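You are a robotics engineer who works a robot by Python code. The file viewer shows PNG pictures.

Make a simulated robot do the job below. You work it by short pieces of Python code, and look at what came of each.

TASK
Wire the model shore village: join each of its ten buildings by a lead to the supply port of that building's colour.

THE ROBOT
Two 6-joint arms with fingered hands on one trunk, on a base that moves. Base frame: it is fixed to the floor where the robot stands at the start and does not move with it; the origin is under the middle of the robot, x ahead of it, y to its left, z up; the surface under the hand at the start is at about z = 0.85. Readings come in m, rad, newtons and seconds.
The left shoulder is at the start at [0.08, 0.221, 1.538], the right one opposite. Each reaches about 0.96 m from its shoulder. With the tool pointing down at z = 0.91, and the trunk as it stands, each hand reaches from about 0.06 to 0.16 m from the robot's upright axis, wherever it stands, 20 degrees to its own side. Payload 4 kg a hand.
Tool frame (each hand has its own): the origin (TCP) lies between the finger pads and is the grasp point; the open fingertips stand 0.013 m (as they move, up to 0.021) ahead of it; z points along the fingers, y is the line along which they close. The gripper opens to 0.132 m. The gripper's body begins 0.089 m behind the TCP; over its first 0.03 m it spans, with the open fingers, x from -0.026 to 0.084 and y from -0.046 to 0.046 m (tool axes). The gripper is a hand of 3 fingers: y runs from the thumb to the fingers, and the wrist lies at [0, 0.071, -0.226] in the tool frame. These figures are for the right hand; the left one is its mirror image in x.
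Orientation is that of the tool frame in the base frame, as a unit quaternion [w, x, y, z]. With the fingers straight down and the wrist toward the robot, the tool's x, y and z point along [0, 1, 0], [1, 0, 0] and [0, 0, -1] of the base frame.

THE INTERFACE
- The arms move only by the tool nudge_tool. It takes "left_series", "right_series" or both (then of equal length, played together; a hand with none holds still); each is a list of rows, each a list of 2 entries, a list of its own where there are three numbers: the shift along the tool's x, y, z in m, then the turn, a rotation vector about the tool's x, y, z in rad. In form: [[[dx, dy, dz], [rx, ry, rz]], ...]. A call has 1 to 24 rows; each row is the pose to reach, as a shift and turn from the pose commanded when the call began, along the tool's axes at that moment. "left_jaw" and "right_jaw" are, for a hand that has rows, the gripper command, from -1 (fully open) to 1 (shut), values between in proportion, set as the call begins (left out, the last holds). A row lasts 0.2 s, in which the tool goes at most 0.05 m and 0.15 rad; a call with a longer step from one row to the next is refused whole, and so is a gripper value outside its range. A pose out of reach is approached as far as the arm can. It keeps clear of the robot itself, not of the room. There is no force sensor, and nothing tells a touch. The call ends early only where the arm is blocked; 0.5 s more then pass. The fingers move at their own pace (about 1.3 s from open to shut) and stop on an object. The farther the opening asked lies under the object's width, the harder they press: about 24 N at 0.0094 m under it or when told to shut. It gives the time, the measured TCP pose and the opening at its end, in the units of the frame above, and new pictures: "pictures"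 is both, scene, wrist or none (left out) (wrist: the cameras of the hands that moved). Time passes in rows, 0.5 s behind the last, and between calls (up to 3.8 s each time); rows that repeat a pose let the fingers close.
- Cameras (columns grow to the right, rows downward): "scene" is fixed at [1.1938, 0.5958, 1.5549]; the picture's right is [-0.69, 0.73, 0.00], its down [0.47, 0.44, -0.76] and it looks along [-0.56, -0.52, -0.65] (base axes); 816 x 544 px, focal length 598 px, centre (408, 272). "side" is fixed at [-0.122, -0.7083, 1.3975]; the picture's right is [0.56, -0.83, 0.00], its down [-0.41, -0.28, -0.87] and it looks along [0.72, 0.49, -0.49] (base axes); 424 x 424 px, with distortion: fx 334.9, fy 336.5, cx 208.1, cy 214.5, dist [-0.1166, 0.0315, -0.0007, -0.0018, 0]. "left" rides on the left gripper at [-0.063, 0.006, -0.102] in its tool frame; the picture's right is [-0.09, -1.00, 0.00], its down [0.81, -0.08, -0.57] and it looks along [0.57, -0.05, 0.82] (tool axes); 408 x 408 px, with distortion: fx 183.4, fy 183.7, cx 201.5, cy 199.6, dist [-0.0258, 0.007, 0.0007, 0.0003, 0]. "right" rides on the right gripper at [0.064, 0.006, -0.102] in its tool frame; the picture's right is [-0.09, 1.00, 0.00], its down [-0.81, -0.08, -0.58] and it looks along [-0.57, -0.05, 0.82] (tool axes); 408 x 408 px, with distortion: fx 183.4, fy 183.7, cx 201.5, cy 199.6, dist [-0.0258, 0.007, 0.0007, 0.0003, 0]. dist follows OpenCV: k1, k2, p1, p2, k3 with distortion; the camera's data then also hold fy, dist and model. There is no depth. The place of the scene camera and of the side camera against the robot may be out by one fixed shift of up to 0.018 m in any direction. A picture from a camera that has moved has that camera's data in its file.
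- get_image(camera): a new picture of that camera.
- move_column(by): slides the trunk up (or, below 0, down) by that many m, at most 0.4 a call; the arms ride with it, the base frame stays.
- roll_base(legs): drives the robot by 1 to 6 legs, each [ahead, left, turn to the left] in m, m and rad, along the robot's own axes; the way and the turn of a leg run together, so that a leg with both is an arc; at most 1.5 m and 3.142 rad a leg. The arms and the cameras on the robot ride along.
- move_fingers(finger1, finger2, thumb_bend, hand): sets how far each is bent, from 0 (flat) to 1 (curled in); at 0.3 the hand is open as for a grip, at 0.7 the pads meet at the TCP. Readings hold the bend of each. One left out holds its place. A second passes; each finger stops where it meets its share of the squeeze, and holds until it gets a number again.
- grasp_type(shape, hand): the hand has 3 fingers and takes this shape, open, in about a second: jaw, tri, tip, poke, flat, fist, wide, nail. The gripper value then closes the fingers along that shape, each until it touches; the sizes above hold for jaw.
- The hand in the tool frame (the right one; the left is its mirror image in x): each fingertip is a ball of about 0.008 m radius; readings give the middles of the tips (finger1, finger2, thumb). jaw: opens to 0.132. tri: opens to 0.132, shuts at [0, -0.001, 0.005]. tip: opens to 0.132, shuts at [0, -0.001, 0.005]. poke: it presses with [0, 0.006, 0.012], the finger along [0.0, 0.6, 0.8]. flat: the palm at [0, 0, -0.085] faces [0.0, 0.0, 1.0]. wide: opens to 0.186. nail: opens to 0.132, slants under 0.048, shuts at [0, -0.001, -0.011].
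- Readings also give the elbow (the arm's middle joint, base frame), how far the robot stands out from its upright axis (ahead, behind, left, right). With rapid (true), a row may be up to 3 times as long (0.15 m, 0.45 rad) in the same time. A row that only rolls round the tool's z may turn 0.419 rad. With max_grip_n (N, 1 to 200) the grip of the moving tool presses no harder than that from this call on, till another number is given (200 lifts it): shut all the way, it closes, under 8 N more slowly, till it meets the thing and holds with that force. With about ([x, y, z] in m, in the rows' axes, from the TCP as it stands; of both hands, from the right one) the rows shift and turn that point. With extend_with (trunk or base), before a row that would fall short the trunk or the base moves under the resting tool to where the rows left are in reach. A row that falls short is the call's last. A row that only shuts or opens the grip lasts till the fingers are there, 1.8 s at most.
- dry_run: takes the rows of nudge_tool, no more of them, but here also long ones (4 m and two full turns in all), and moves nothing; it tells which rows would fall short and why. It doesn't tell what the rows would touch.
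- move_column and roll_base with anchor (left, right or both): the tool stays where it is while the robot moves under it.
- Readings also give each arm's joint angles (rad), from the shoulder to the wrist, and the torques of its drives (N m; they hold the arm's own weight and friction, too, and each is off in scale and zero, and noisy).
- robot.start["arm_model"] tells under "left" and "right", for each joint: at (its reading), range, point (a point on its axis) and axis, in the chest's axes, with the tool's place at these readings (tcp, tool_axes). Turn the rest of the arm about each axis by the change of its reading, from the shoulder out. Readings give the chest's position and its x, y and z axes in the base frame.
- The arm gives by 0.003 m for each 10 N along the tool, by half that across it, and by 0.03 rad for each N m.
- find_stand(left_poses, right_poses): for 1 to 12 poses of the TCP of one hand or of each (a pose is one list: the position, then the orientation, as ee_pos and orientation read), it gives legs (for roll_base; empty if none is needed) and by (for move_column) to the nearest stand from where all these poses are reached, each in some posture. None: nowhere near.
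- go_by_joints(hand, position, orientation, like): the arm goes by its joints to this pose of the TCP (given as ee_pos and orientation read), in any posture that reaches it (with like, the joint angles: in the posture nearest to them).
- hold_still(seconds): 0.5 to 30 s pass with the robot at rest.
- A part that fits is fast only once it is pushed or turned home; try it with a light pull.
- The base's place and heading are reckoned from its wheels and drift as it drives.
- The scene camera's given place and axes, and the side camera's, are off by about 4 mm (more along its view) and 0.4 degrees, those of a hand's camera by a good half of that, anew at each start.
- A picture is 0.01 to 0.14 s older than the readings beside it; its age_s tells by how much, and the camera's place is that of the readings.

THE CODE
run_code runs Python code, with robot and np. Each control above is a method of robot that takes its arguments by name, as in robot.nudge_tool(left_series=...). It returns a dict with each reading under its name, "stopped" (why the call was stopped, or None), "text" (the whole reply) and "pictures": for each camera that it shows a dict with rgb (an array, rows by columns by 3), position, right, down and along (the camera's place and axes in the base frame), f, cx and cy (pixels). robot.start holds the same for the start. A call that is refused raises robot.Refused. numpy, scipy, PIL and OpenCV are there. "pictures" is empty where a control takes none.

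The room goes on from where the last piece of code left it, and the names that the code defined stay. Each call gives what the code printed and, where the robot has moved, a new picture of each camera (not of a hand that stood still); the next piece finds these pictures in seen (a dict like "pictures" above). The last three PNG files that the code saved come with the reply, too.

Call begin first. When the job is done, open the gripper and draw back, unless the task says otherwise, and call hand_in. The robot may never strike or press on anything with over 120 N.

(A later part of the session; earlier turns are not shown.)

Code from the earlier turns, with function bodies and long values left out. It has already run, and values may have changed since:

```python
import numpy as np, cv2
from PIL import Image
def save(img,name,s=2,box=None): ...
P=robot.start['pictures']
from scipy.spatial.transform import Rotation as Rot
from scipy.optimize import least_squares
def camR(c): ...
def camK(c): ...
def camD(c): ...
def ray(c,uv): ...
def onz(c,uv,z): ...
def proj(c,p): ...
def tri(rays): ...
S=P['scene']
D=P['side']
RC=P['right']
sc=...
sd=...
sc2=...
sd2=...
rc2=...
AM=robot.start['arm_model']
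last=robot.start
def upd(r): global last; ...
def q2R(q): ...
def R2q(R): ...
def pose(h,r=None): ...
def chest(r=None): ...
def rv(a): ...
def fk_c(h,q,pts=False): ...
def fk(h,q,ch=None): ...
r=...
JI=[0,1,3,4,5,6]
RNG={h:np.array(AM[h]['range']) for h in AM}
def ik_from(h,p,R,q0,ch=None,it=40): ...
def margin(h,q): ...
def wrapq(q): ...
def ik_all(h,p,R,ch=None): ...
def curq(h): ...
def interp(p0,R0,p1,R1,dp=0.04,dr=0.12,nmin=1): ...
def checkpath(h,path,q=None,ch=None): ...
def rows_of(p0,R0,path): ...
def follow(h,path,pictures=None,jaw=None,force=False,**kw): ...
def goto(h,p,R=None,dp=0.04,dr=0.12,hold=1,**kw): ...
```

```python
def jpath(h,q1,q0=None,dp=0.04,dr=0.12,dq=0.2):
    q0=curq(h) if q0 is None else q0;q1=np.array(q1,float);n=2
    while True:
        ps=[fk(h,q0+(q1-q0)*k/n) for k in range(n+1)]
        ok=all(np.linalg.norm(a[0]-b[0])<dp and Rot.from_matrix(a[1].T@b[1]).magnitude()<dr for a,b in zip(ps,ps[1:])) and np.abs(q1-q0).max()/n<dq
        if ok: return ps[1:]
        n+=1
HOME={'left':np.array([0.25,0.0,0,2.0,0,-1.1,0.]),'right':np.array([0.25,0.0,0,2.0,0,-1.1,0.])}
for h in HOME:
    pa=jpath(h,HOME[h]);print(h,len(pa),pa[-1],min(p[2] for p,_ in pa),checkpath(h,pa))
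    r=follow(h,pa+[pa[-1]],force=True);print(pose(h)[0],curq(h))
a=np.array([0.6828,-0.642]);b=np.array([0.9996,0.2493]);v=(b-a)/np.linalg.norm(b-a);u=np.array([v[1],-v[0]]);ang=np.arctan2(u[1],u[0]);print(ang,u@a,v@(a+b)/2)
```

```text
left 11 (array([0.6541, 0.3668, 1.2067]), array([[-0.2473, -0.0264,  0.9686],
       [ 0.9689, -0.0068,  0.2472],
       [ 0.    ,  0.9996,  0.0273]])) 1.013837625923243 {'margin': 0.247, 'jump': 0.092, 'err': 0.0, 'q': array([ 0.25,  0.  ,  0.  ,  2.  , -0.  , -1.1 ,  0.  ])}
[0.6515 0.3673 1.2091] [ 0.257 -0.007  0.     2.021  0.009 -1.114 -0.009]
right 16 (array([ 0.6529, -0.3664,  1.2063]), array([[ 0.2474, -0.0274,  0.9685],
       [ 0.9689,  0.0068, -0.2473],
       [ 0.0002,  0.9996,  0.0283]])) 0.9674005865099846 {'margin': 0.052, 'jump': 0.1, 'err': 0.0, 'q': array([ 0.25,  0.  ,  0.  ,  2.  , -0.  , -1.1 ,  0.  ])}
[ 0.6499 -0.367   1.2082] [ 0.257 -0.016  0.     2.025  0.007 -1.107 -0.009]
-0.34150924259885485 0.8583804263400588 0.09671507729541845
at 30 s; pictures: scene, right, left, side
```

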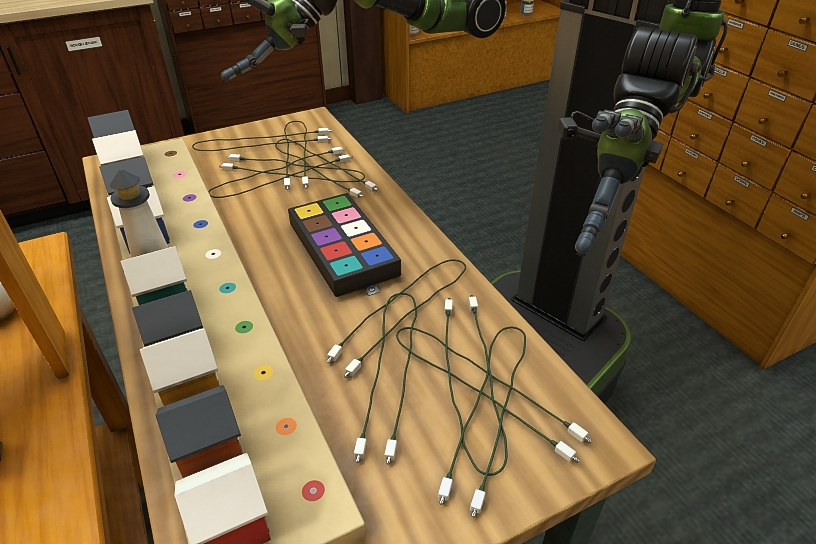

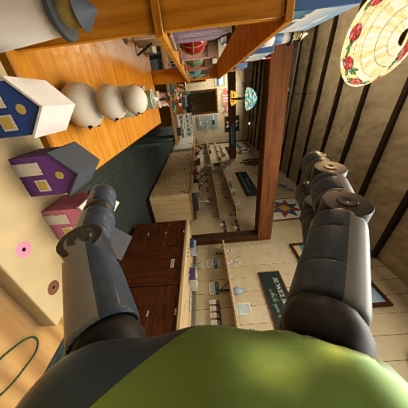

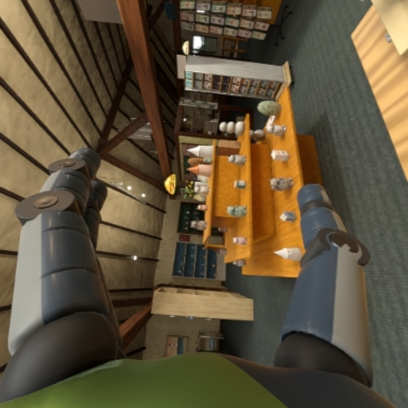

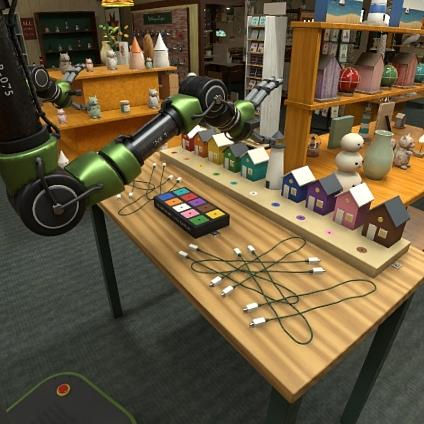

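```python
REF0={k:seen[k] for k in seen}
r=upd(robot.roll_base(legs=[[0,0,-0.3385],[0.15,0.097,0]]));print(r['text'])
```

```text
t: 33.0
left_ee_pos: [0.9097, 0.1777, 1.2088]
left_orientation: [0.527, 0.514, 0.473, 0.484]
left_grip_width: 0.1319
left_shape: jaw
left_bend: [0.3, 0.3, 0.3]
left_fingertips: [[-0.0119, 0.0734, 0.005], [0.0119, 0.0743, 0.0046], [0.0002, -0.0752, 0.0034]]
left_joint angles: [0.258, -0.007, 0.0, 2.019, 0.009, -1.115, -0.01]
left_joint torques: [-2.02, 10.82, 1.06, 6.96, -0.09, 1.06, 0.26]
left_elbow: [0.3592, 0.2216, 1.1625]
right_ee_pos: [0.6665, -0.5159, 1.2095]
right_orientation: [0.632, 0.613, 0.33, 0.341]
right_grip_width: 0.132
right_shape: jaw
right_bend: [0.3, 0.3, 0.3]
right_fingertips: [[0.0119, 0.0729, 0.0051], [-0.0123, 0.0739, 0.0048], [-0.0005, -0.0755, 0.0051]]
right_joint angles: [0.257, -0.017, 0.0, 2.028, 0.007, -1.107, -0.007]
right_joint torques: [1.72, 11.12, 2.61, 6.0, -0.25, 1.16, 0.06]
right_elbow: [0.2064, -0.2123, 1.1631]
trunk travel left (down, up): [-0.791, 0.049]
robot x, y, heading: [0.1789, 0.0419, -0.332]
stands out: [0.67, 0.29, 0.39, 0.39]
chest position: [0.1771, 0.0421, 1.5379]
chest axes: [[0.9454, -0.3259, -0.0011], [0.3259, 0.9454, 0.0004], [0.0009, -0.0007, 1.0]]
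at 33 s; pictures: scene, right, left, side
```

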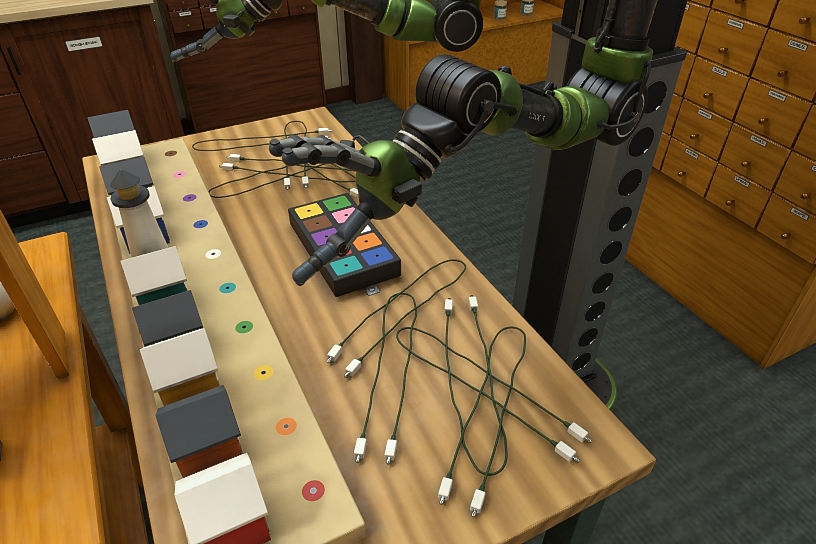

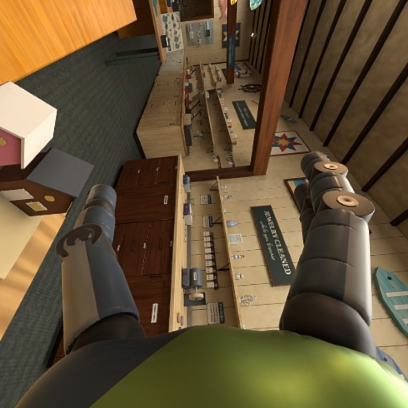

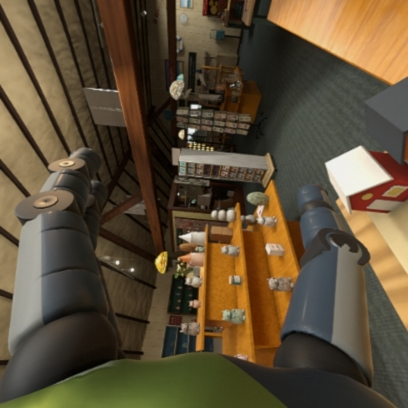

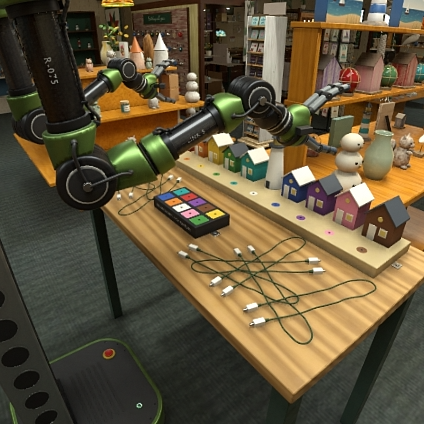

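```python
TA=-0.3415
RT=rv([0,0,TA])
def W(u,v,z): return RT@np.array([u,v,z],float)
def TT(p): return RT.T@np.array(p,float)
UP=np.array([0,0,1.])
SG={'right':1,'left':-1}
def dirv(yaw): return RT@np.array([np.cos(np.radians(yaw)),np.sin(np.radians(yaw)),0])
def ORI(h,yaw,tilt):
    d=dirv(yaw);t=np.radians(tilt);z=np.sin(t)*d-np.cos(t)*UP;x=SG[h]*(np.cos(t)*d+np.sin(t)*UP)
    return np.stack([x,np.cross(z,x),z],1)
for name,p in (('box',W(.63,.1,.915)),('pile',W(.6,-.25,.86)),('brown',W(.859,-.375,.91)),('teal',W(.859,.15,.91))):
    for tilt in (45,0,-45,-80):
        s=''
        for yaw in range(-180,180,30):
            so=ik_all('right',p,ORI('right',yaw,tilt))
            s+=' %4d:'%yaw+('%5.2f'%margin('right',so[0]) if so else '  -- ')
        print('%5s %3d'%(name,tilt),s)
```

```text
box  45  -180:  --  -150:  --  -120:  --   -90: 0.61  -60: 0.73  -30: 0.44    0: 0.92   30: 0.88   60: 0.34   90: 0.00  120:  --   150:  -- 
  box   0  -180: 0.09 -150: 0.36 -120: 0.67  -90: 0.56  -60:-0.11  -30: 0.61    0: 0.65   30: 0.33   60: 0.07   90:-0.10  120:-0.16  150:-0.09
  box -45  -180: 0.37 -150: 0.93 -120: 0.92  -90: 0.49  -60: 0.74  -30: 0.59    0:  --    30:  --    60:  --    90:  --   120: 0.03  150: 0.02
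  box -80  -180: 0.37 -150: 0.97 -120: 0.95  -90: 0.93  -60:  --   -30:  --     0:  --    30:  --    60:  --    90:  --   120:  --   150:  -- 
 pile  45  -180:  --  -150: 0.54 -120: 0.79  -90: 0.79  -60: 0.61  -30: 0.83    0: 0.56   30: 0.15   60: 0.00   90:  --   120:  --   150:  -- 
 pile   0  -180: 0.63 -150: 0.91 -120: 0.19  -90: 0.42  -60: 0.87  -30: 0.53    0: 0.24   30: 0.03   60:-0.07   90:-0.05  120: 0.08  150: 0.32
 pile -45  -180: 0.81 -150: 0.50 -120: 0.80  -90: 0.72  -60: 0.42  -30:  --     0:  --    30:  --    60:  --    90: 0.02  120: 0.24  150: 0.72
 pile -80  -180: 0.89 -150: 0.86 -120:  --   -90:  --   -60:  --   -30:  --     0:  --    30:  --    60:  --    90:  --   120: 0.27  150: 0.63
brown  45  -180:  --  -150:  --  -120:  --   -90:  --   -60: 0.73  -30: 0.71    0:  --    30:  --    60:  --    90:  --   120:  --   150:  -- 
brown   0  -180:  --  -150:  --  -120:  --   -90:  --   -60:  --   -30:  --     0:  --    30:  --    60:  --    90:  --   120:  --   150:  -- 
brown -45  -180: 0.78 -150: 0.51 -120:  --   -90:  --   -60:  --   -30:  --     0:  --    30:  --    60:  --    90:  --   120:  --   150: 0.45
brown -80  -180:  --  -150:  --  -120:  --   -90:  --   -60:  --   -30:  --     0:  --    30:  --    60:  --    90:  --   120:  --   150:  -- 
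 teal  45  -180:  --  -150:  --  -120:  --   -90:  --   -60:  --   -30: 0.42    0: 0.73   30: 0.38   60:  --    90:  --   120:  --   150:  -- 
 teal   0  -180:  --  -150:  --  -120:  --   -90:  --   -60:  --   -30:  --     0:  --    30:  --    60:  --    90:  --   120:  --   150:  -- 
 teal -45  -180:  --  -150: 0.64 -120: 0.68  -90:  --   -60:  --   -30:  --     0:  --    30:  --    60:  --    90:  --   120:  --   150:  -- 
 teal -80  -180:  --  -150:  --  -120:  --   -90:  --   -60:  --   -30:  --     0:  --    30:  --    60:  --    90:  --   120:  --   150:  --
at 33 s; pictures: none, as the robot has not moved
```

```python
HS=np.array([[.012,.02,.005,.008],[-.012,.02,.005,.008],[0,-.02,.004,.008],[.012,.048,-.03,.013],[-.012,.048,-.03,.013],[0,-.048,-.03,.013],
 [.012,.04,-.075,.016],[-.012,.04,-.075,.016],[0,-.035,-.075,.018],[0,.015,-.115,.033],[0,-.02,-.11,.03],[.064,.006,-.105,.022],[0,.035,-.17,.042],[0,.071,-.226,.068]])
BOXES={'table':(0.42,1.05,-.52,.73,.85),'box':(.565,.70,-.035,.235,.896),'board':(.80,1.03,-.44,.64,.89),'houses':(.905,1.03,-.44,.64,1.02),'light':(.905,1.0,-.005,.095,1.12),'shelf':(1.06,2,-2,2,2.)}
def spheres(h,q,p=None,R=None,ch=None):
    c,Rc=ch or chest();pp,RR,PP,AX=fk_c(h,q,True)
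    if p is None: p,R=c+Rc@pp,Rc@RR
    S_=HS.copy();S_[:,0]*=SG[h];S_[:,:3]=p+S_[:,:3]@R.T
    e=c+Rc@PP[3];w=S_[-1,:3];sh=c+Rc@PP[1]
    ex=[np.r_[e+(w-e)*t,r] for t,r in((0,.08),(.25,.065),(.5,.055),(.75,.055))]+[np.r_[sh+(e-sh)*t,.065] for t in(.4,.7)]
    return np.vstack([S_,ex])
def clear(h,q,p=None,R=None,ch=None,skip=0):
    S_=spheres(h,q,p,R,ch)[skip:];X=S_[:,:3]@RT;best=(9,None,None)
    for n,(u0,u1,v0,v1,z1) in BOXES.items():
        d=np.stack([np.maximum(u0-X[:,0],X[:,0]-u1),np.maximum(v0-X[:,1],X[:,1]-v1),X[:,2]-z1],1)
        dd=np.linalg.norm(np.maximum(d,0),axis=1)+np.minimum(d.max(1),0)-S_[:,3]
        i=int(dd.argmin())
        if dd[i]<best[0]:best=(round(float(dd[i]),4),n,i+skip)
    return best
def other(h): return 'left' if h=='right' else 'right'
def selfclear(h,q,p=None,R=None,qo=None,ch=None):
    A=spheres(h,q,p,R,ch);B=spheres(other(h),curq(other(h)) if qo is None else qo,ch=ch)
    return round(float((np.linalg.norm(A[:,None,:3]-B[None,:,:3],axis=2)-A[:,None,3]-B[None,:,3]).min()),3)
def pathinfo(h,path,q=None):
    q=curq(h) if q is None else q;c=checkpath(h,path,q);cl=(9,);sc_=9
    for p,R in path:
        q,e=ik_from(h,p,R,q);cl=min(cl,clear(h,q,p,R),key=lambda a:a[0]);sc_=min(sc_,selfclear(h,q,p,R))
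    c['clear']=cl;c['self']=sc_;return c
def wpath(h,p1,R1,q1,dp=0.04,dr=0.12,arc=0.0):
    # TCP on a line (plus an arc upward), wrist joints interpolated
    p0,R0=pose(h);q0,_=ik_from(h,p0,R0,curq(h));ch=chest();n=4
    while True:
        ps=[(p0,R0)];q=q0.copy();bad=False
        for k in range(1,n+1):
            s=k/n;pt=p0+(p1-p0)*s+UP*arc*np.sin(np.pi*s);q[4:]=q0[4:]+(q1[4:]-q0[4:])*s
            pc=ch[1].T@(pt-ch[0])
            for _ in range(30):
                pp,RR,PP,AX=fk_c(h,q,True);e=pc-pp
                if np.linalg.norm(e)<1e-4:break
                J=np.array([np.cross(AX[i],pp-PP[i]) for i in(0,1,3)]).T
                dq=np.linalg.solve(J.T@J+1e-4*np.eye(3),J.T@e);q[[0,1,3]]+=dq*min(1,.3/np.abs(dq).max())
            if np.linalg.norm(e)>2e-3 or q[3]<0.05: return None
            ps.append(fk(h,q,ch))
        ps[-1]=(p1,R1)
        m=max(max(np.linalg.norm(a[0]-b[0])/dp,Rot.from_matrix(a[1].T@b[1]).magnitude()/dr) for a,b in zip(ps,ps[1:]))
        m=max(m,np.abs(q1-q0).max()/n/0.25)
        if m<=1: return ps[1:]
        n=max(n+1,int(n*m))
        if n>150: return None
def plan(h,p,R,minclear=0.02,verbose=False,arc=0.0):
    p=np.array(p,float);c=[('slerp',interp(*pose(h),p,R))]
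    for q1 in ik_all(h,p,R):
        if margin(h,q1)>0.05:
            pa=wpath(h,p,R,q1,arc=arc)
            if pa: c.append(('wrist',pa))
            pa=jpath(h,q1);pa[-1]=(p,R);c.append(('joint',pa))
    good=[]
    for n,pa in c:
        i=pathinfo(h,pa)
        if verbose: print(n,len(pa),i)
        if i['margin']>0.03 and i['err']<2e-3 and i['jump']<0.45 and i['clear'][0]>minclear and i['self']>0.01: good.append((len(pa)+(0 if n=='slerp' else 3)+(6 if n=='joint' else 0)+(30 if margin(h,i['q'])<0.2 else 0),n,pa,i))
    if not good: raise RuntimeError('no path: '+str([(n,pathinfo(h,pa)) for n,pa in c]))
    return min(good,key=lambda a:a[0])
def travel(h,p,R,minclear=0.02,arc=0.0,**kw):
    _,n,pa,i=plan(h,p,R,minclear,arc=arc)
    r=follow(h,pa+[pa[-1]],**kw)
    e=np.linalg.norm(pose(h)[0]-p)
    if e>0.004 or r['stopped']: print('travel',h,n,'off by',e,curq(h))
    return r
travel('right',W(.62,-.22,1.14),ORI('right',-20,35))
travel('left',W(.62,.45,1.14),ORI('left',20,35))
r=upd(robot.move_column(by=-0.12))
for h in SG: print(TT(pose(h)[0]),curq(h))
print(r['chest position'])
```

```text
[ 0.6206 -0.219   1.0206] [ 0.475 -0.188  0.     2.365  0.764 -1.63   1.499]
[0.6184 0.4507 1.0206] [ 0.548 -0.14   0.     2.323  0.81  -1.688  1.445]
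[0.1769, 0.0418, 1.4186]
at 42 s; pictures: scene, right, left, side
```

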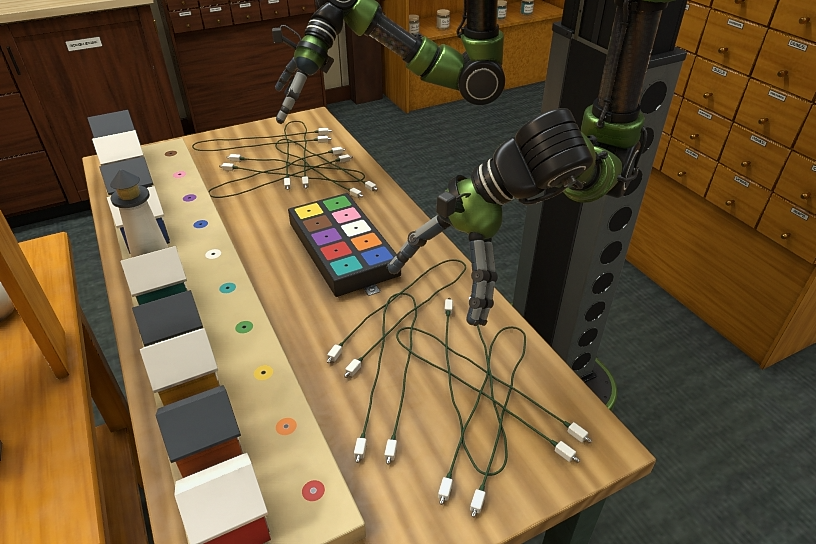

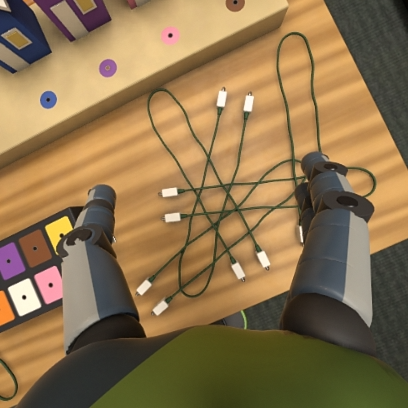

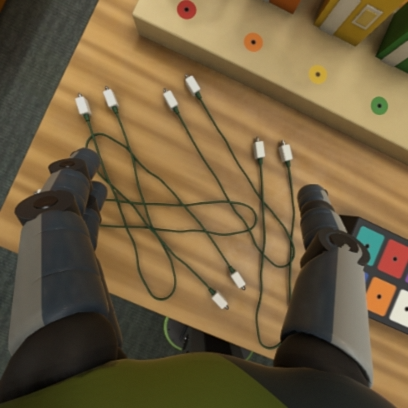

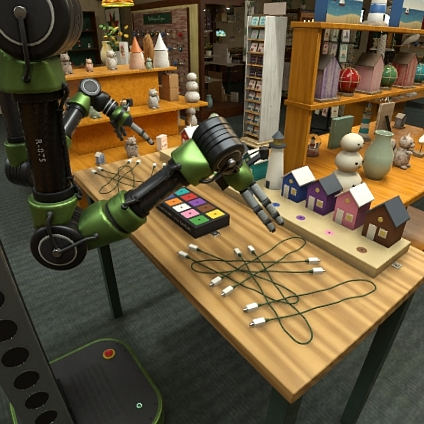

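```python
VIEWS=[]
def shot(h,r=None,tag=''):
    if r is None or h not in r['pictures']:
        g=robot.get_image(camera=h);c=g['pictures'][h]
    else: c=r['pictures'][h]
    c=dict(c);c['hand']=h;c['tp'],c['tR']=pose(h);c['tag']=tag;c['q']=curq(h);c['t']=last['t'];VIEWS.append(c);return c
shot('left');shot('right')
for h,s,lst in(('right',1,[(.60,.08,.99,0,35),(.66,.03,.97,-30,45),(.62,.14,.96,20,35),(.64,.10,.97,-70,30),(.60,.06,.99,-120,0),(.60,.04,.98,-150,-25),(.76,.03,.99,-10,45),(.78,-.15,.99,-20,45),(.78,-.3,.99,-40,45)]),
               ('left',-1,[(.60,.12,.99,0,35),(.66,.17,.97,30,45),(.62,.06,.96,-20,35),(.64,.10,.97,70,30),(.60,.14,.99,120,0),(.60,.16,.98,150,-25),(.76,.17,.99,10,45),(.78,.35,.99,20,45),(.78,.5,.99,40,45)])):
    for u_,v_,z_,y_,t_ in lst:
        try:
            r=travel(h,W(u_,v_,z_),ORI(h,y_,t_));r=goto(h,W(u_,v_,z_),ORI(h,y_,t_),pictures='wrist');shot(h,r,'cal')
            print(h,TT(pose(h)[0]),np.degrees(Rot.from_matrix(ORI(h,y_,t_).T@pose(h)[1]).as_rotvec()),last['chest position'])
        except RuntimeError as e: print(h,(u_,v_,z_,y_,t_),str(e)[:300])
    travel(h,W(.62,.1-s*.35,1.05),ORI(h,-20*s,35))
def mosaic(ims,n,name,s=1):
    ims=[cv2.resize(np.ascontiguousarray(i),None,fx=s,fy=s,interpolation=cv2.INTER_CUBIC) if s!=1 else i for i in ims]
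    while len(ims)%n: ims.append(np.zeros_like(ims[0]))
    Image.fromarray(np.vstack([np.hstack(ims[i:i+n]) for i in range(0,len(ims),n)])).save(name)
mosaic([c['rgb'] for c in VIEWS if c['hand']=='right' and c['tag']=='cal'],3,'a.png')
mosaic([c['rgb'] for c in VIEWS if c['hand']=='left' and c['tag']=='cal'],3,'b.png')
```

```text
right [0.6009 0.0798 0.9896] [-0.1718 -0.2452  0.0544] [0.1773, 0.043, 1.4193]
right [0.6594 0.03   0.9693] [-0.007  -0.1186 -0.3224] [0.1775, 0.043, 1.4193]
right [0.6209 0.1408 0.9592] [-0.0017  0.0223 -0.0475] [0.1775, 0.0429, 1.4193]
right [0.6385 0.1004 0.9704] [-0.0747 -0.2571  0.1621] [0.1776, 0.0443, 1.4175]
right [0.5996 0.0598 0.9901] [-0.1866  0.1754 -0.2764] [0.1775, 0.044, 1.4175]
right [0.5998 0.0415 0.9792] [-0.0025 -0.1735  0.0877] [0.1772, 0.0438, 1.4175]
right [0.7617 0.0299 0.99  ] [-0.2985 -0.1755 -0.1147] [0.1771, 0.0427, 1.419]
right [ 0.7798 -0.1503  0.9897] [-0.0841 -0.2083 -0.1437] [0.1768, 0.0422, 1.419]
right [ 0.7805 -0.3001  0.9889] [ 0.2062 -0.168   0.024 ] [0.1771, 0.0417, 1.4188]
left [0.6    0.1213 0.9902] [0.3321 0.3403 0.1223] [0.177, 0.0424, 1.4186]
left [0.6603 0.1699 0.97  ] [ 0.0981 -0.2389 -0.0522] [0.177, 0.0425, 1.4186]
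left [0.6194 0.0603 0.9604] [ 0.003  -0.2506  0.1931] [0.1771, 0.0424, 1.4186]
left [0.6404 0.1013 0.9695] [-0.091  -0.1823  0.1945] [0.1766, 0.0409, 1.4178]
left [0.6    0.14   0.9887] [-0.2347 -0.1028 -0.4395] [0.1774, 0.0401, 1.4198]
left [0.6008 0.1596 0.9811] [-0.0581  0.0758  0.2415] [0.1772, 0.0405, 1.4198]
left [0.7608 0.1703 0.9908] [-0.3069  0.0773  0.1188] [0.1777, 0.0402, 1.4198]
left [0.7805 0.3488 0.9886] [-0.3172 -0.2838 -0.3037] [0.1767, 0.0422, 1.4177]
left [0.7817 0.4996 0.9907] [ 0.0913 -0.0325 -0.0587] [0.1769, 0.0425, 1.4177]
at 115 s; pictures: scene, right, left, side, a.png, b.png
```

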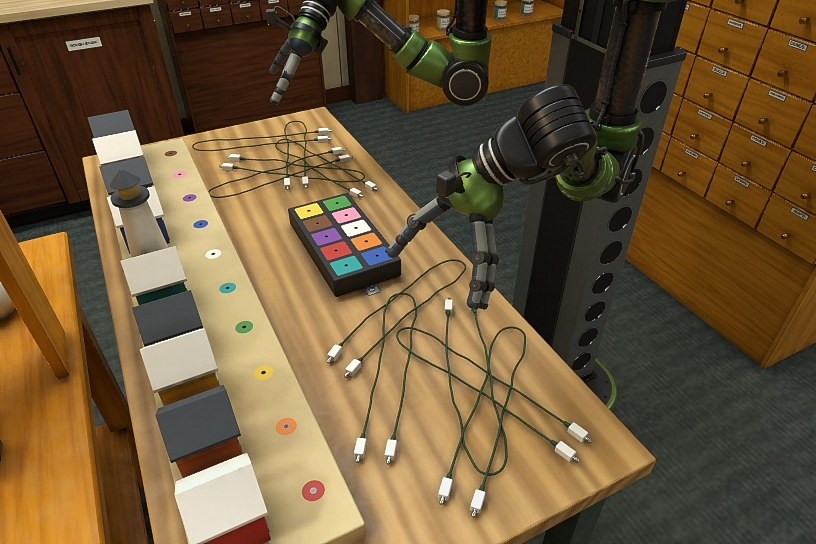

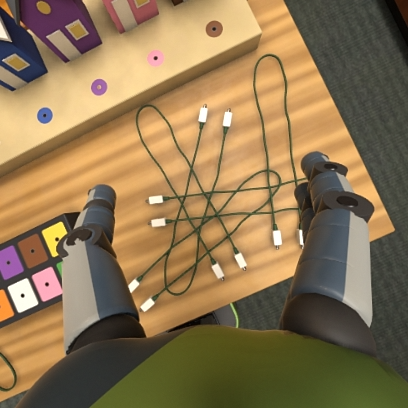

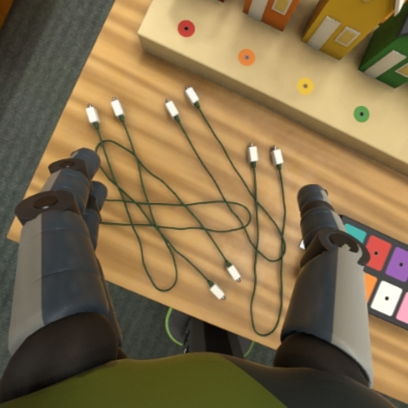

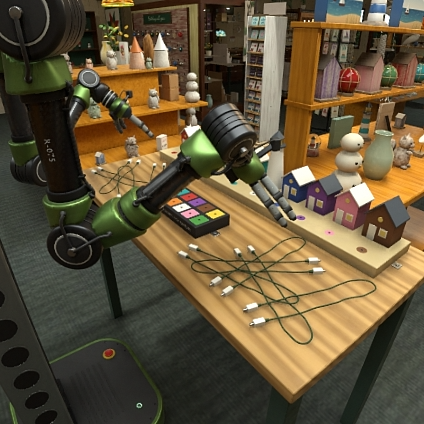

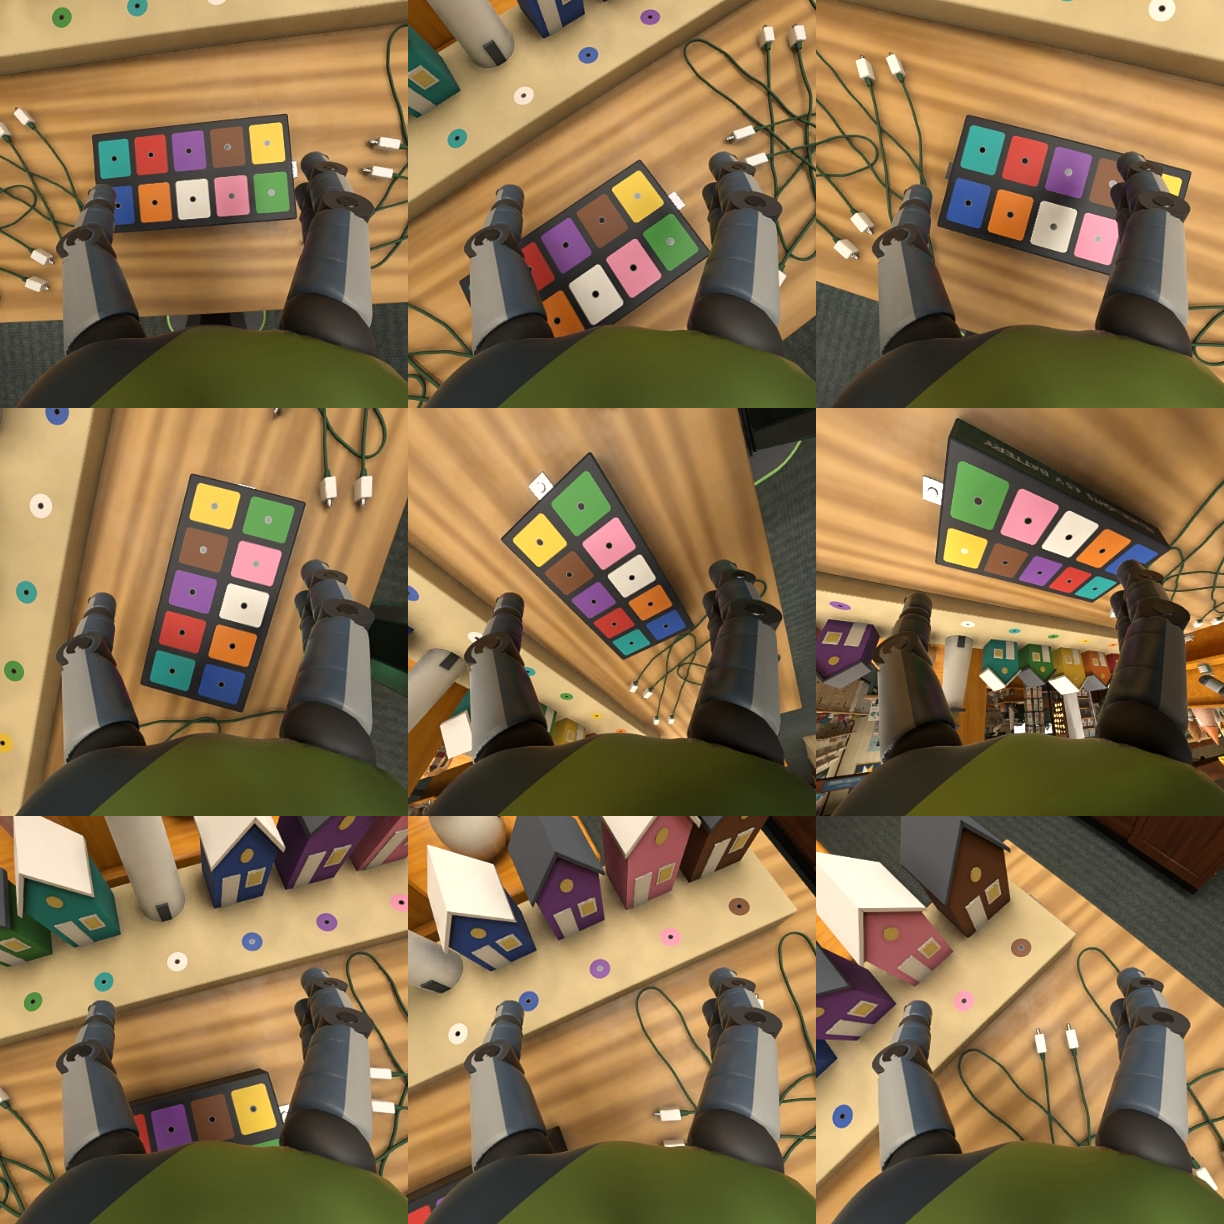

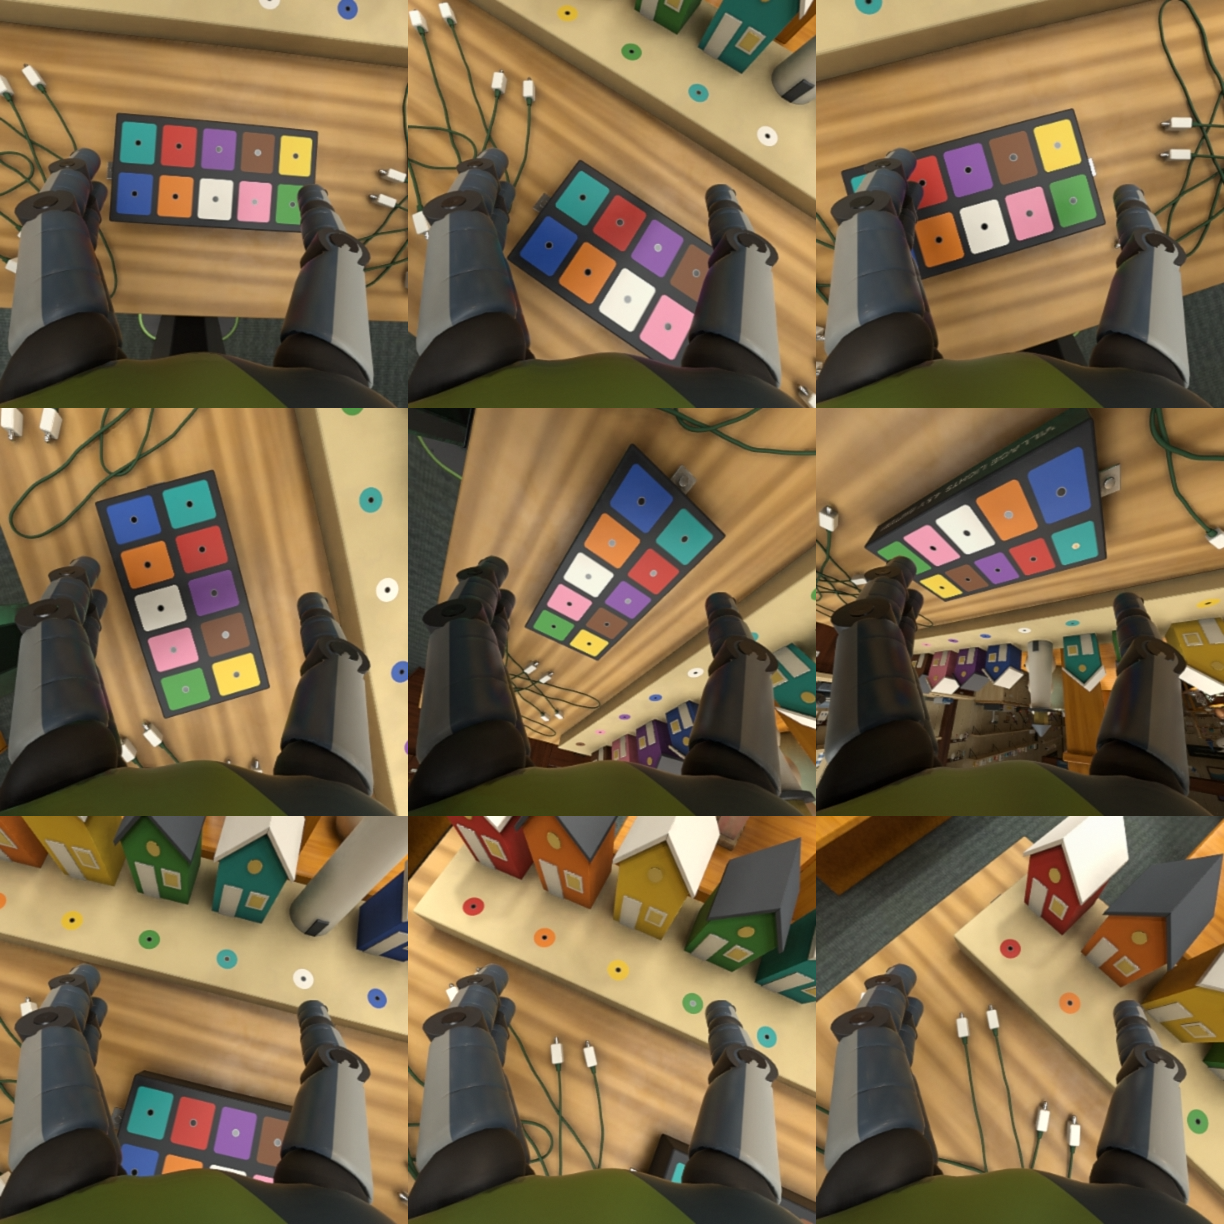

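```python
from scipy import ndimage as ndi
BCOL=['brown','pink','purple','blue','white','teal','green','yellow','orange','red']
PNEAR=['green','pink','white','orange','blue'];PFAR=['yellow','brown','purple','red','teal']
def model(g):
    o={}
    bu,bv,bz,ba,pu,pv,du,dv,dz,da,dp=g
    for j,row in enumerate((PNEAR,PFAR)):
        for i,k in enumerate(row): o['P'+k]=W(*(np.array([bu,bv,bz])+rv([0,0,ba])@np.array([(j-.5)*pu,(i-2)*pv,0])))
    for i,k in enumerate(BCOL): o['B'+k]=W(*(np.array([du,dv,dz])+rv([0,0,da])@np.array([0,(i-4.5)*dp,0])))
    return o
G0=np.array([.63,.098,.893,0,.06,.048,.858,.097,.888,0,.105])
def rect(c,p,half=0.03,res=0.0004,Rp=None):
    Rp=RT if Rp is None else Rp
    n=int(round(half/res));a=np.arange(-n,n+1)*res
    U,V=np.meshgrid(-a,-a,indexing='ij')
    X=p+U.reshape(-1,1)*Rp[:,0]+V.reshape(-1,1)*Rp[:,1]
    uv=proj(c,X).astype(np.float32);bad=((X-c['position'])@c['along'])<0.01;uv[bad]=-10
    return cv2.remap(c['rgb'],uv[:,0].reshape(U.shape),uv[:,1].reshape(U.shape),cv2.INTER_CUBIC),U,V
def detect(c,p,kind):
    uv=proj(c,p)
    if (p-c['position'])@c['along']<0.03 or not(8<uv[0]<400 and 8<uv[1]<400): return None
    o,d=ray(c,uv)
    if d[2]>-0.45 or np.linalg.norm(p-o)>0.4: return None
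    im,U,V=rect(c,p,0.04);lab=cv2.cvtColor(im,cv2.COLOR_RGB2LAB).astype(float);rr=np.hypot(U,V)
    col=np.median(lab[(rr>.005)&(rr<(.012 if kind=='P' else .009))],0)
    bg=np.median(lab[(rr>.018)&(rr<.022)],0) if kind=='B' else np.median(lab[(np.abs(np.abs(V)-.024)<.002)&(np.abs(U)<.02)],0)
    t=((lab-bg)@(col-bg))/max(1,(col-bg)@(col-bg))
    m=(t>0.5)&(np.linalg.norm(lab-col,axis=2)<0.7*np.linalg.norm(col-bg))
    L,n=ndi.label(m)
    ids=L[(rr<.01)&m]
    if len(ids)==0: return None
    m=ndi.binary_fill_holes(L==np.bincount(ids).argmax())
    if m[0].any() or m[-1].any() or m[:,0].any() or m[:,-1].any(): return None
    q=p+U[m].mean()*RT[:,0]+V[m].mean()*RT[:,1]
    return proj(c,q),m.sum()*.16,U[m].std()*1000,V[m].std()*1000
OBS=[]
M0=model(G0)
for i,c in enumerate(VIEWS):
    for k,p in M0.items():
        d=detect(c,p,k[0])
        if d: OBS.append((i,k)+d)
for kk in 'PB':
    a=np.array([o[3:] for o in OBS if o[1][0]==kk]);print(kk,len(a),np.percentile(a,[10,25,50,75,90],axis=0))
```

```text
P 135 [[ 736.288     9.2181    7.7823]
 [1695.28     13.1178   10.9047]
 [1783.36     13.3594   11.1144]
 [1904.72     13.7675   11.4697]
 [1926.24     13.8416   11.5611]]
B 36 [[ 16.56     0.9866   3.0618]
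 [556.28     6.6592   6.6663]
 [589.28     6.8426   6.8626]
 [604.8      6.9493   6.9827]
 [621.84     7.0577   7.0575]]
at 115 s; pictures: none, as the robot has not moved
```

```python
def mount(c):
    # nominal camera in tool frame
    return c['tR'].T@(c['position']-c['tp']), c['tR'].T@camR(c)
for h in SG:
    a=np.array([mount(c)[0] for c in VIEWS if c['hand']==h]);print(h,a.mean(0),a.std(0))
MNT={h:(np.mean([mount(c)[0] for c in VIEWS if c['hand']==h],0),Rot.from_matrix([mount(c)[1] for c in VIEWS if c['hand']==h]).mean().as_matrix()) for h in SG}
def adj(c,m,e=None):
    c2=dict(c);Rc=camR(c);pos=c['position']+Rc@m[:3];Rn=Rc@rv(m[3:6])
    if e is not None:
        E=rv(e[3:]);pos=c['tp']+e[:3]+E@(pos-c['tp']);Rn=E@Rn
    c2['position']=pos;c2['right'],c2['down'],c2['along']=Rn.T;return c2
good=[o for o in OBS if (o[1][0]=='P' and o[3]>1600 and abs(o[4]/o[5]-1.2)<0.05) or (o[1][0]=='B' and o[3]>520 and abs(o[4]/o[5]-1)<0.07)]
def bundle(good,sp=0.0005,sr=0.002):
    vs=sorted({o[0] for o in good})
    def un(x): return x[:11],{'left':x[11:17],'right':x[17:23]},{v:x[23+6*i:29+6*i] for i,v in enumerate(vs)}
    def res(x):
        g,m,e=un(x);M=model(g);cs={v:adj(VIEWS[v],m[VIEWS[v]['hand']],e[v]) for v in vs}
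        r=[(proj(cs[o[0]],M[o[1]])-o[2])/0.2 for o in good]
        r+=[m[h]/np.array([.003]*3+[.006]*3) for h in m]+[e[v]/np.array([sp]*3+[sr]*3) for v in vs]
        return np.concatenate(r)
    s=least_squares(res,np.r_[G0,np.zeros(12+6*len(vs))],loss='soft_l1',x_scale=0.001,max_nfev=30)
    return un(s.x),res(s.x)[:2*len(good)]*0.2
(G,MC,EV),rs=bundle(good)
print(len(good),G,MC,'px rms',rs.std(),np.abs(rs).max())
for v in EV: print(v,VIEWS[v]['hand'],sum(o[0]==v for o in good),EV[v]*1000)
```

```text
right [ 0.0637  0.0057 -0.1029] [0.0006 0.0009 0.0006]
left [-0.0636  0.0057 -0.1032] [0.0011 0.0011 0.001 ]
138 [0.6259 0.0995 0.8908 0.0075 0.0599 0.0479 0.856  0.1015 0.8847 0.0082 0.105 ] {'left': array([-0.0005, -0.0011,  0.0015, -0.0008, -0.0031, -0.0036]), 'right': array([-0.001 ,  0.0003, -0.0064,  0.0046, -0.0028,  0.0004])} px rms 0.08360890049983367 0.49390921075217875
0 left 3 [-0.0923  0.5507  0.2904 -0.3457  0.6791  0.7476]
1 right 1 [ 0.195  -0.1276 -0.0231 -0.3518 -0.3362 -1.0839]
2 right 9 [-0.3096 -0.5639 -0.9219 -1.0241  0.6778 -0.7521]
3 right 6 [ 1.6377 -0.0629 -0.3225 -0.0876 -1.2411  0.1966]
4 right 7 [-0.8945 -0.3827  0.095  -0.0591  0.6349  1.1428]
5 right 10 [-0.329  -0.4071  0.486  -0.5873  0.4811  0.2229]
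6 right 9 [ 0.0461 -0.3658 -0.6429 -1.4201  0.4622 -1.1117]
7 right 9 [ 0.0606 -0.1396  0.1116  0.1369 -1.2962  0.4418]
8 right 3 [-0.2775  0.7574  1.3535  0.7953  0.271   0.4157]
9 right 3 [-0.7299 -0.0519  0.1566  0.105   0.4381 -0.0942]
10 right 3 [ 0.5401  0.0917 -0.1051 -0.4857 -0.2615  0.3088]
11 left 9 [ 0.0588  0.8079  0.1405  0.6663 -0.2199  0.2761]
12 left 11 [ 1.1919  0.2843  0.1101  0.6776 -2.0952  0.5403]
13 left 7 [-0.2668  0.3467 -0.0799  0.6183  0.1381 -0.2073]
14 left 12 [ 0.866   1.1841 -0.4702 -0.3637 -0.9987 -0.6802]
15 left 11 [-0.161  -0.4119  0.0879 -0.0993  0.7237 -1.2464]
16 left 9 [-0.0396  1.2895  1.1146 -0.4094 -1.285  -0.5017]
17 left 8 [ 0.0622 -0.3448 -0.2152 -0.7517 -0.1328 -0.4358]
18 left 5 [-1.1359 -0.2717 -0.2644 -1.4361  1.7571  0.7238]
19 left 3 [ 1.16   -0.3046 -0.1256  0.7338 -1.1937  0.5581]
at 115 s; pictures: none, as the robot has not moved
```

```python
M=model(G)
def viaTCP(c):
    c2=dict(c);t,Rm=MNT[c['hand']];c2['position']=c['tp']+c['tR']@t;c2['right'],c2['down'],c2['along']=(c['tR']@Rm).T;return c2
dd=[]
for v in EV:
    if sum(o[0]==v for o in good)<6: continue
    c=VIEWS[v];m=MC[c['hand']];tr=adj(c,m,EV[v]);a=adj(c,m);b=adj(viaTCP(c),m)
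    dd.append(np.r_[a['position']-tr['position'],Rot.from_matrix(camR(a)@camR(tr).T).as_rotvec(),b['position']-tr['position'],Rot.from_matrix(camR(b)@camR(tr).T).as_rotvec()]*1000)
print(np.array(dd).round(2));print(np.array(dd).std(0))
def cal(c): return adj(c,MC[c['hand']])
c=cal(VIEWS[1])
for uv in [(222,98),(248,103)]: print(TT(onz(c,uv,.858)))
pp=TT(onz(c,(235,100),.858))
vs=[]
for dz,du,y_,t_ in((.045,0,-20,35),(.035,-.01,-100,30),(.03,-0.02,-110,-25)):
    p=W(pp[0]+du,pp[1],.858+dz+.02)
    try:
        travel('right',p,ORI('right',y_,t_),minclear=0.01);r=goto('right',p,ORI('right',y_,t_),pictures='wrist');vs.append(shot('right',r,'plug'))
    except RuntimeError as e: print(str(e)[:600])
for c,n in zip(vs,'abc'): save(c['rgb'],n+'.png',3,(40,30,380,330))
```

```text
[[ 0.22  0.43  0.92  1.02 -0.68  0.75  0.04 -1.3   0.3  -0.09 -0.69 -2.15]
 [-1.48  0.06  0.35  0.09  1.24 -0.2  -1.04  0.09 -0.25 -1.93  0.82  0.91]
 [ 0.81  0.38 -0.1   0.06 -0.63 -1.14  0.18  0.17 -1.06  1.44 -1.62 -1.08]
 [ 0.27  0.33 -0.49  0.59 -0.48 -0.22 -0.77  0.52  0.07  1.05 -1.91 -0.46]
 [-0.05  0.15  0.56  1.42 -0.46  1.11  0.37 -0.33  0.08  0.98 -0.2   0.26]
 [ 0.02  0.2   0.03 -0.14  1.3  -0.44 -0.5   0.84  0.14  0.67 -0.95 -0.92]
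 [-0.03 -0.73 -0.14 -0.67  0.22 -0.28  0.13  0.6  -0.54 -0.37  1.75 -0.46]
 [-0.95 -0.19 -0.05 -0.68  2.1  -0.54  0.45  0.38  0.33 -0.48  2.39  0.91]
 [ 0.25 -0.27  0.07 -0.62 -0.14  0.21 -0.53  0.31  0.24 -1.5  -2.62  0.7 ]
 [-0.75 -1.23  0.48  0.36  1.    0.68  1.22 -0.07 -0.35  0.93  2.23  0.45]
 [ 0.01  0.38 -0.09  0.1  -0.72  1.25 -0.02 -0.27 -0.98 -0.43  0.09  1.13]
 [ 0.09 -1.35 -1.    0.41  1.29  0.5  -0.28  0.63  0.41  1.03 -1.98 -1.16]
 [-0.05  0.25  0.23  0.75  0.13  0.44  0.1   0.61  0.7  -1.05 -0.28  0.62]]
[0.5744 0.5876 0.4637 0.6226 0.9136 0.6746 0.5648 0.547  0.5139 1.041  1.5753 0.9752]
[ 0.7515 -0.3019  0.858 ]
[ 0.7265 -0.3352  0.858 ]
at 137 s; pictures: scene, right, side, a.png, b.png, c.png
```

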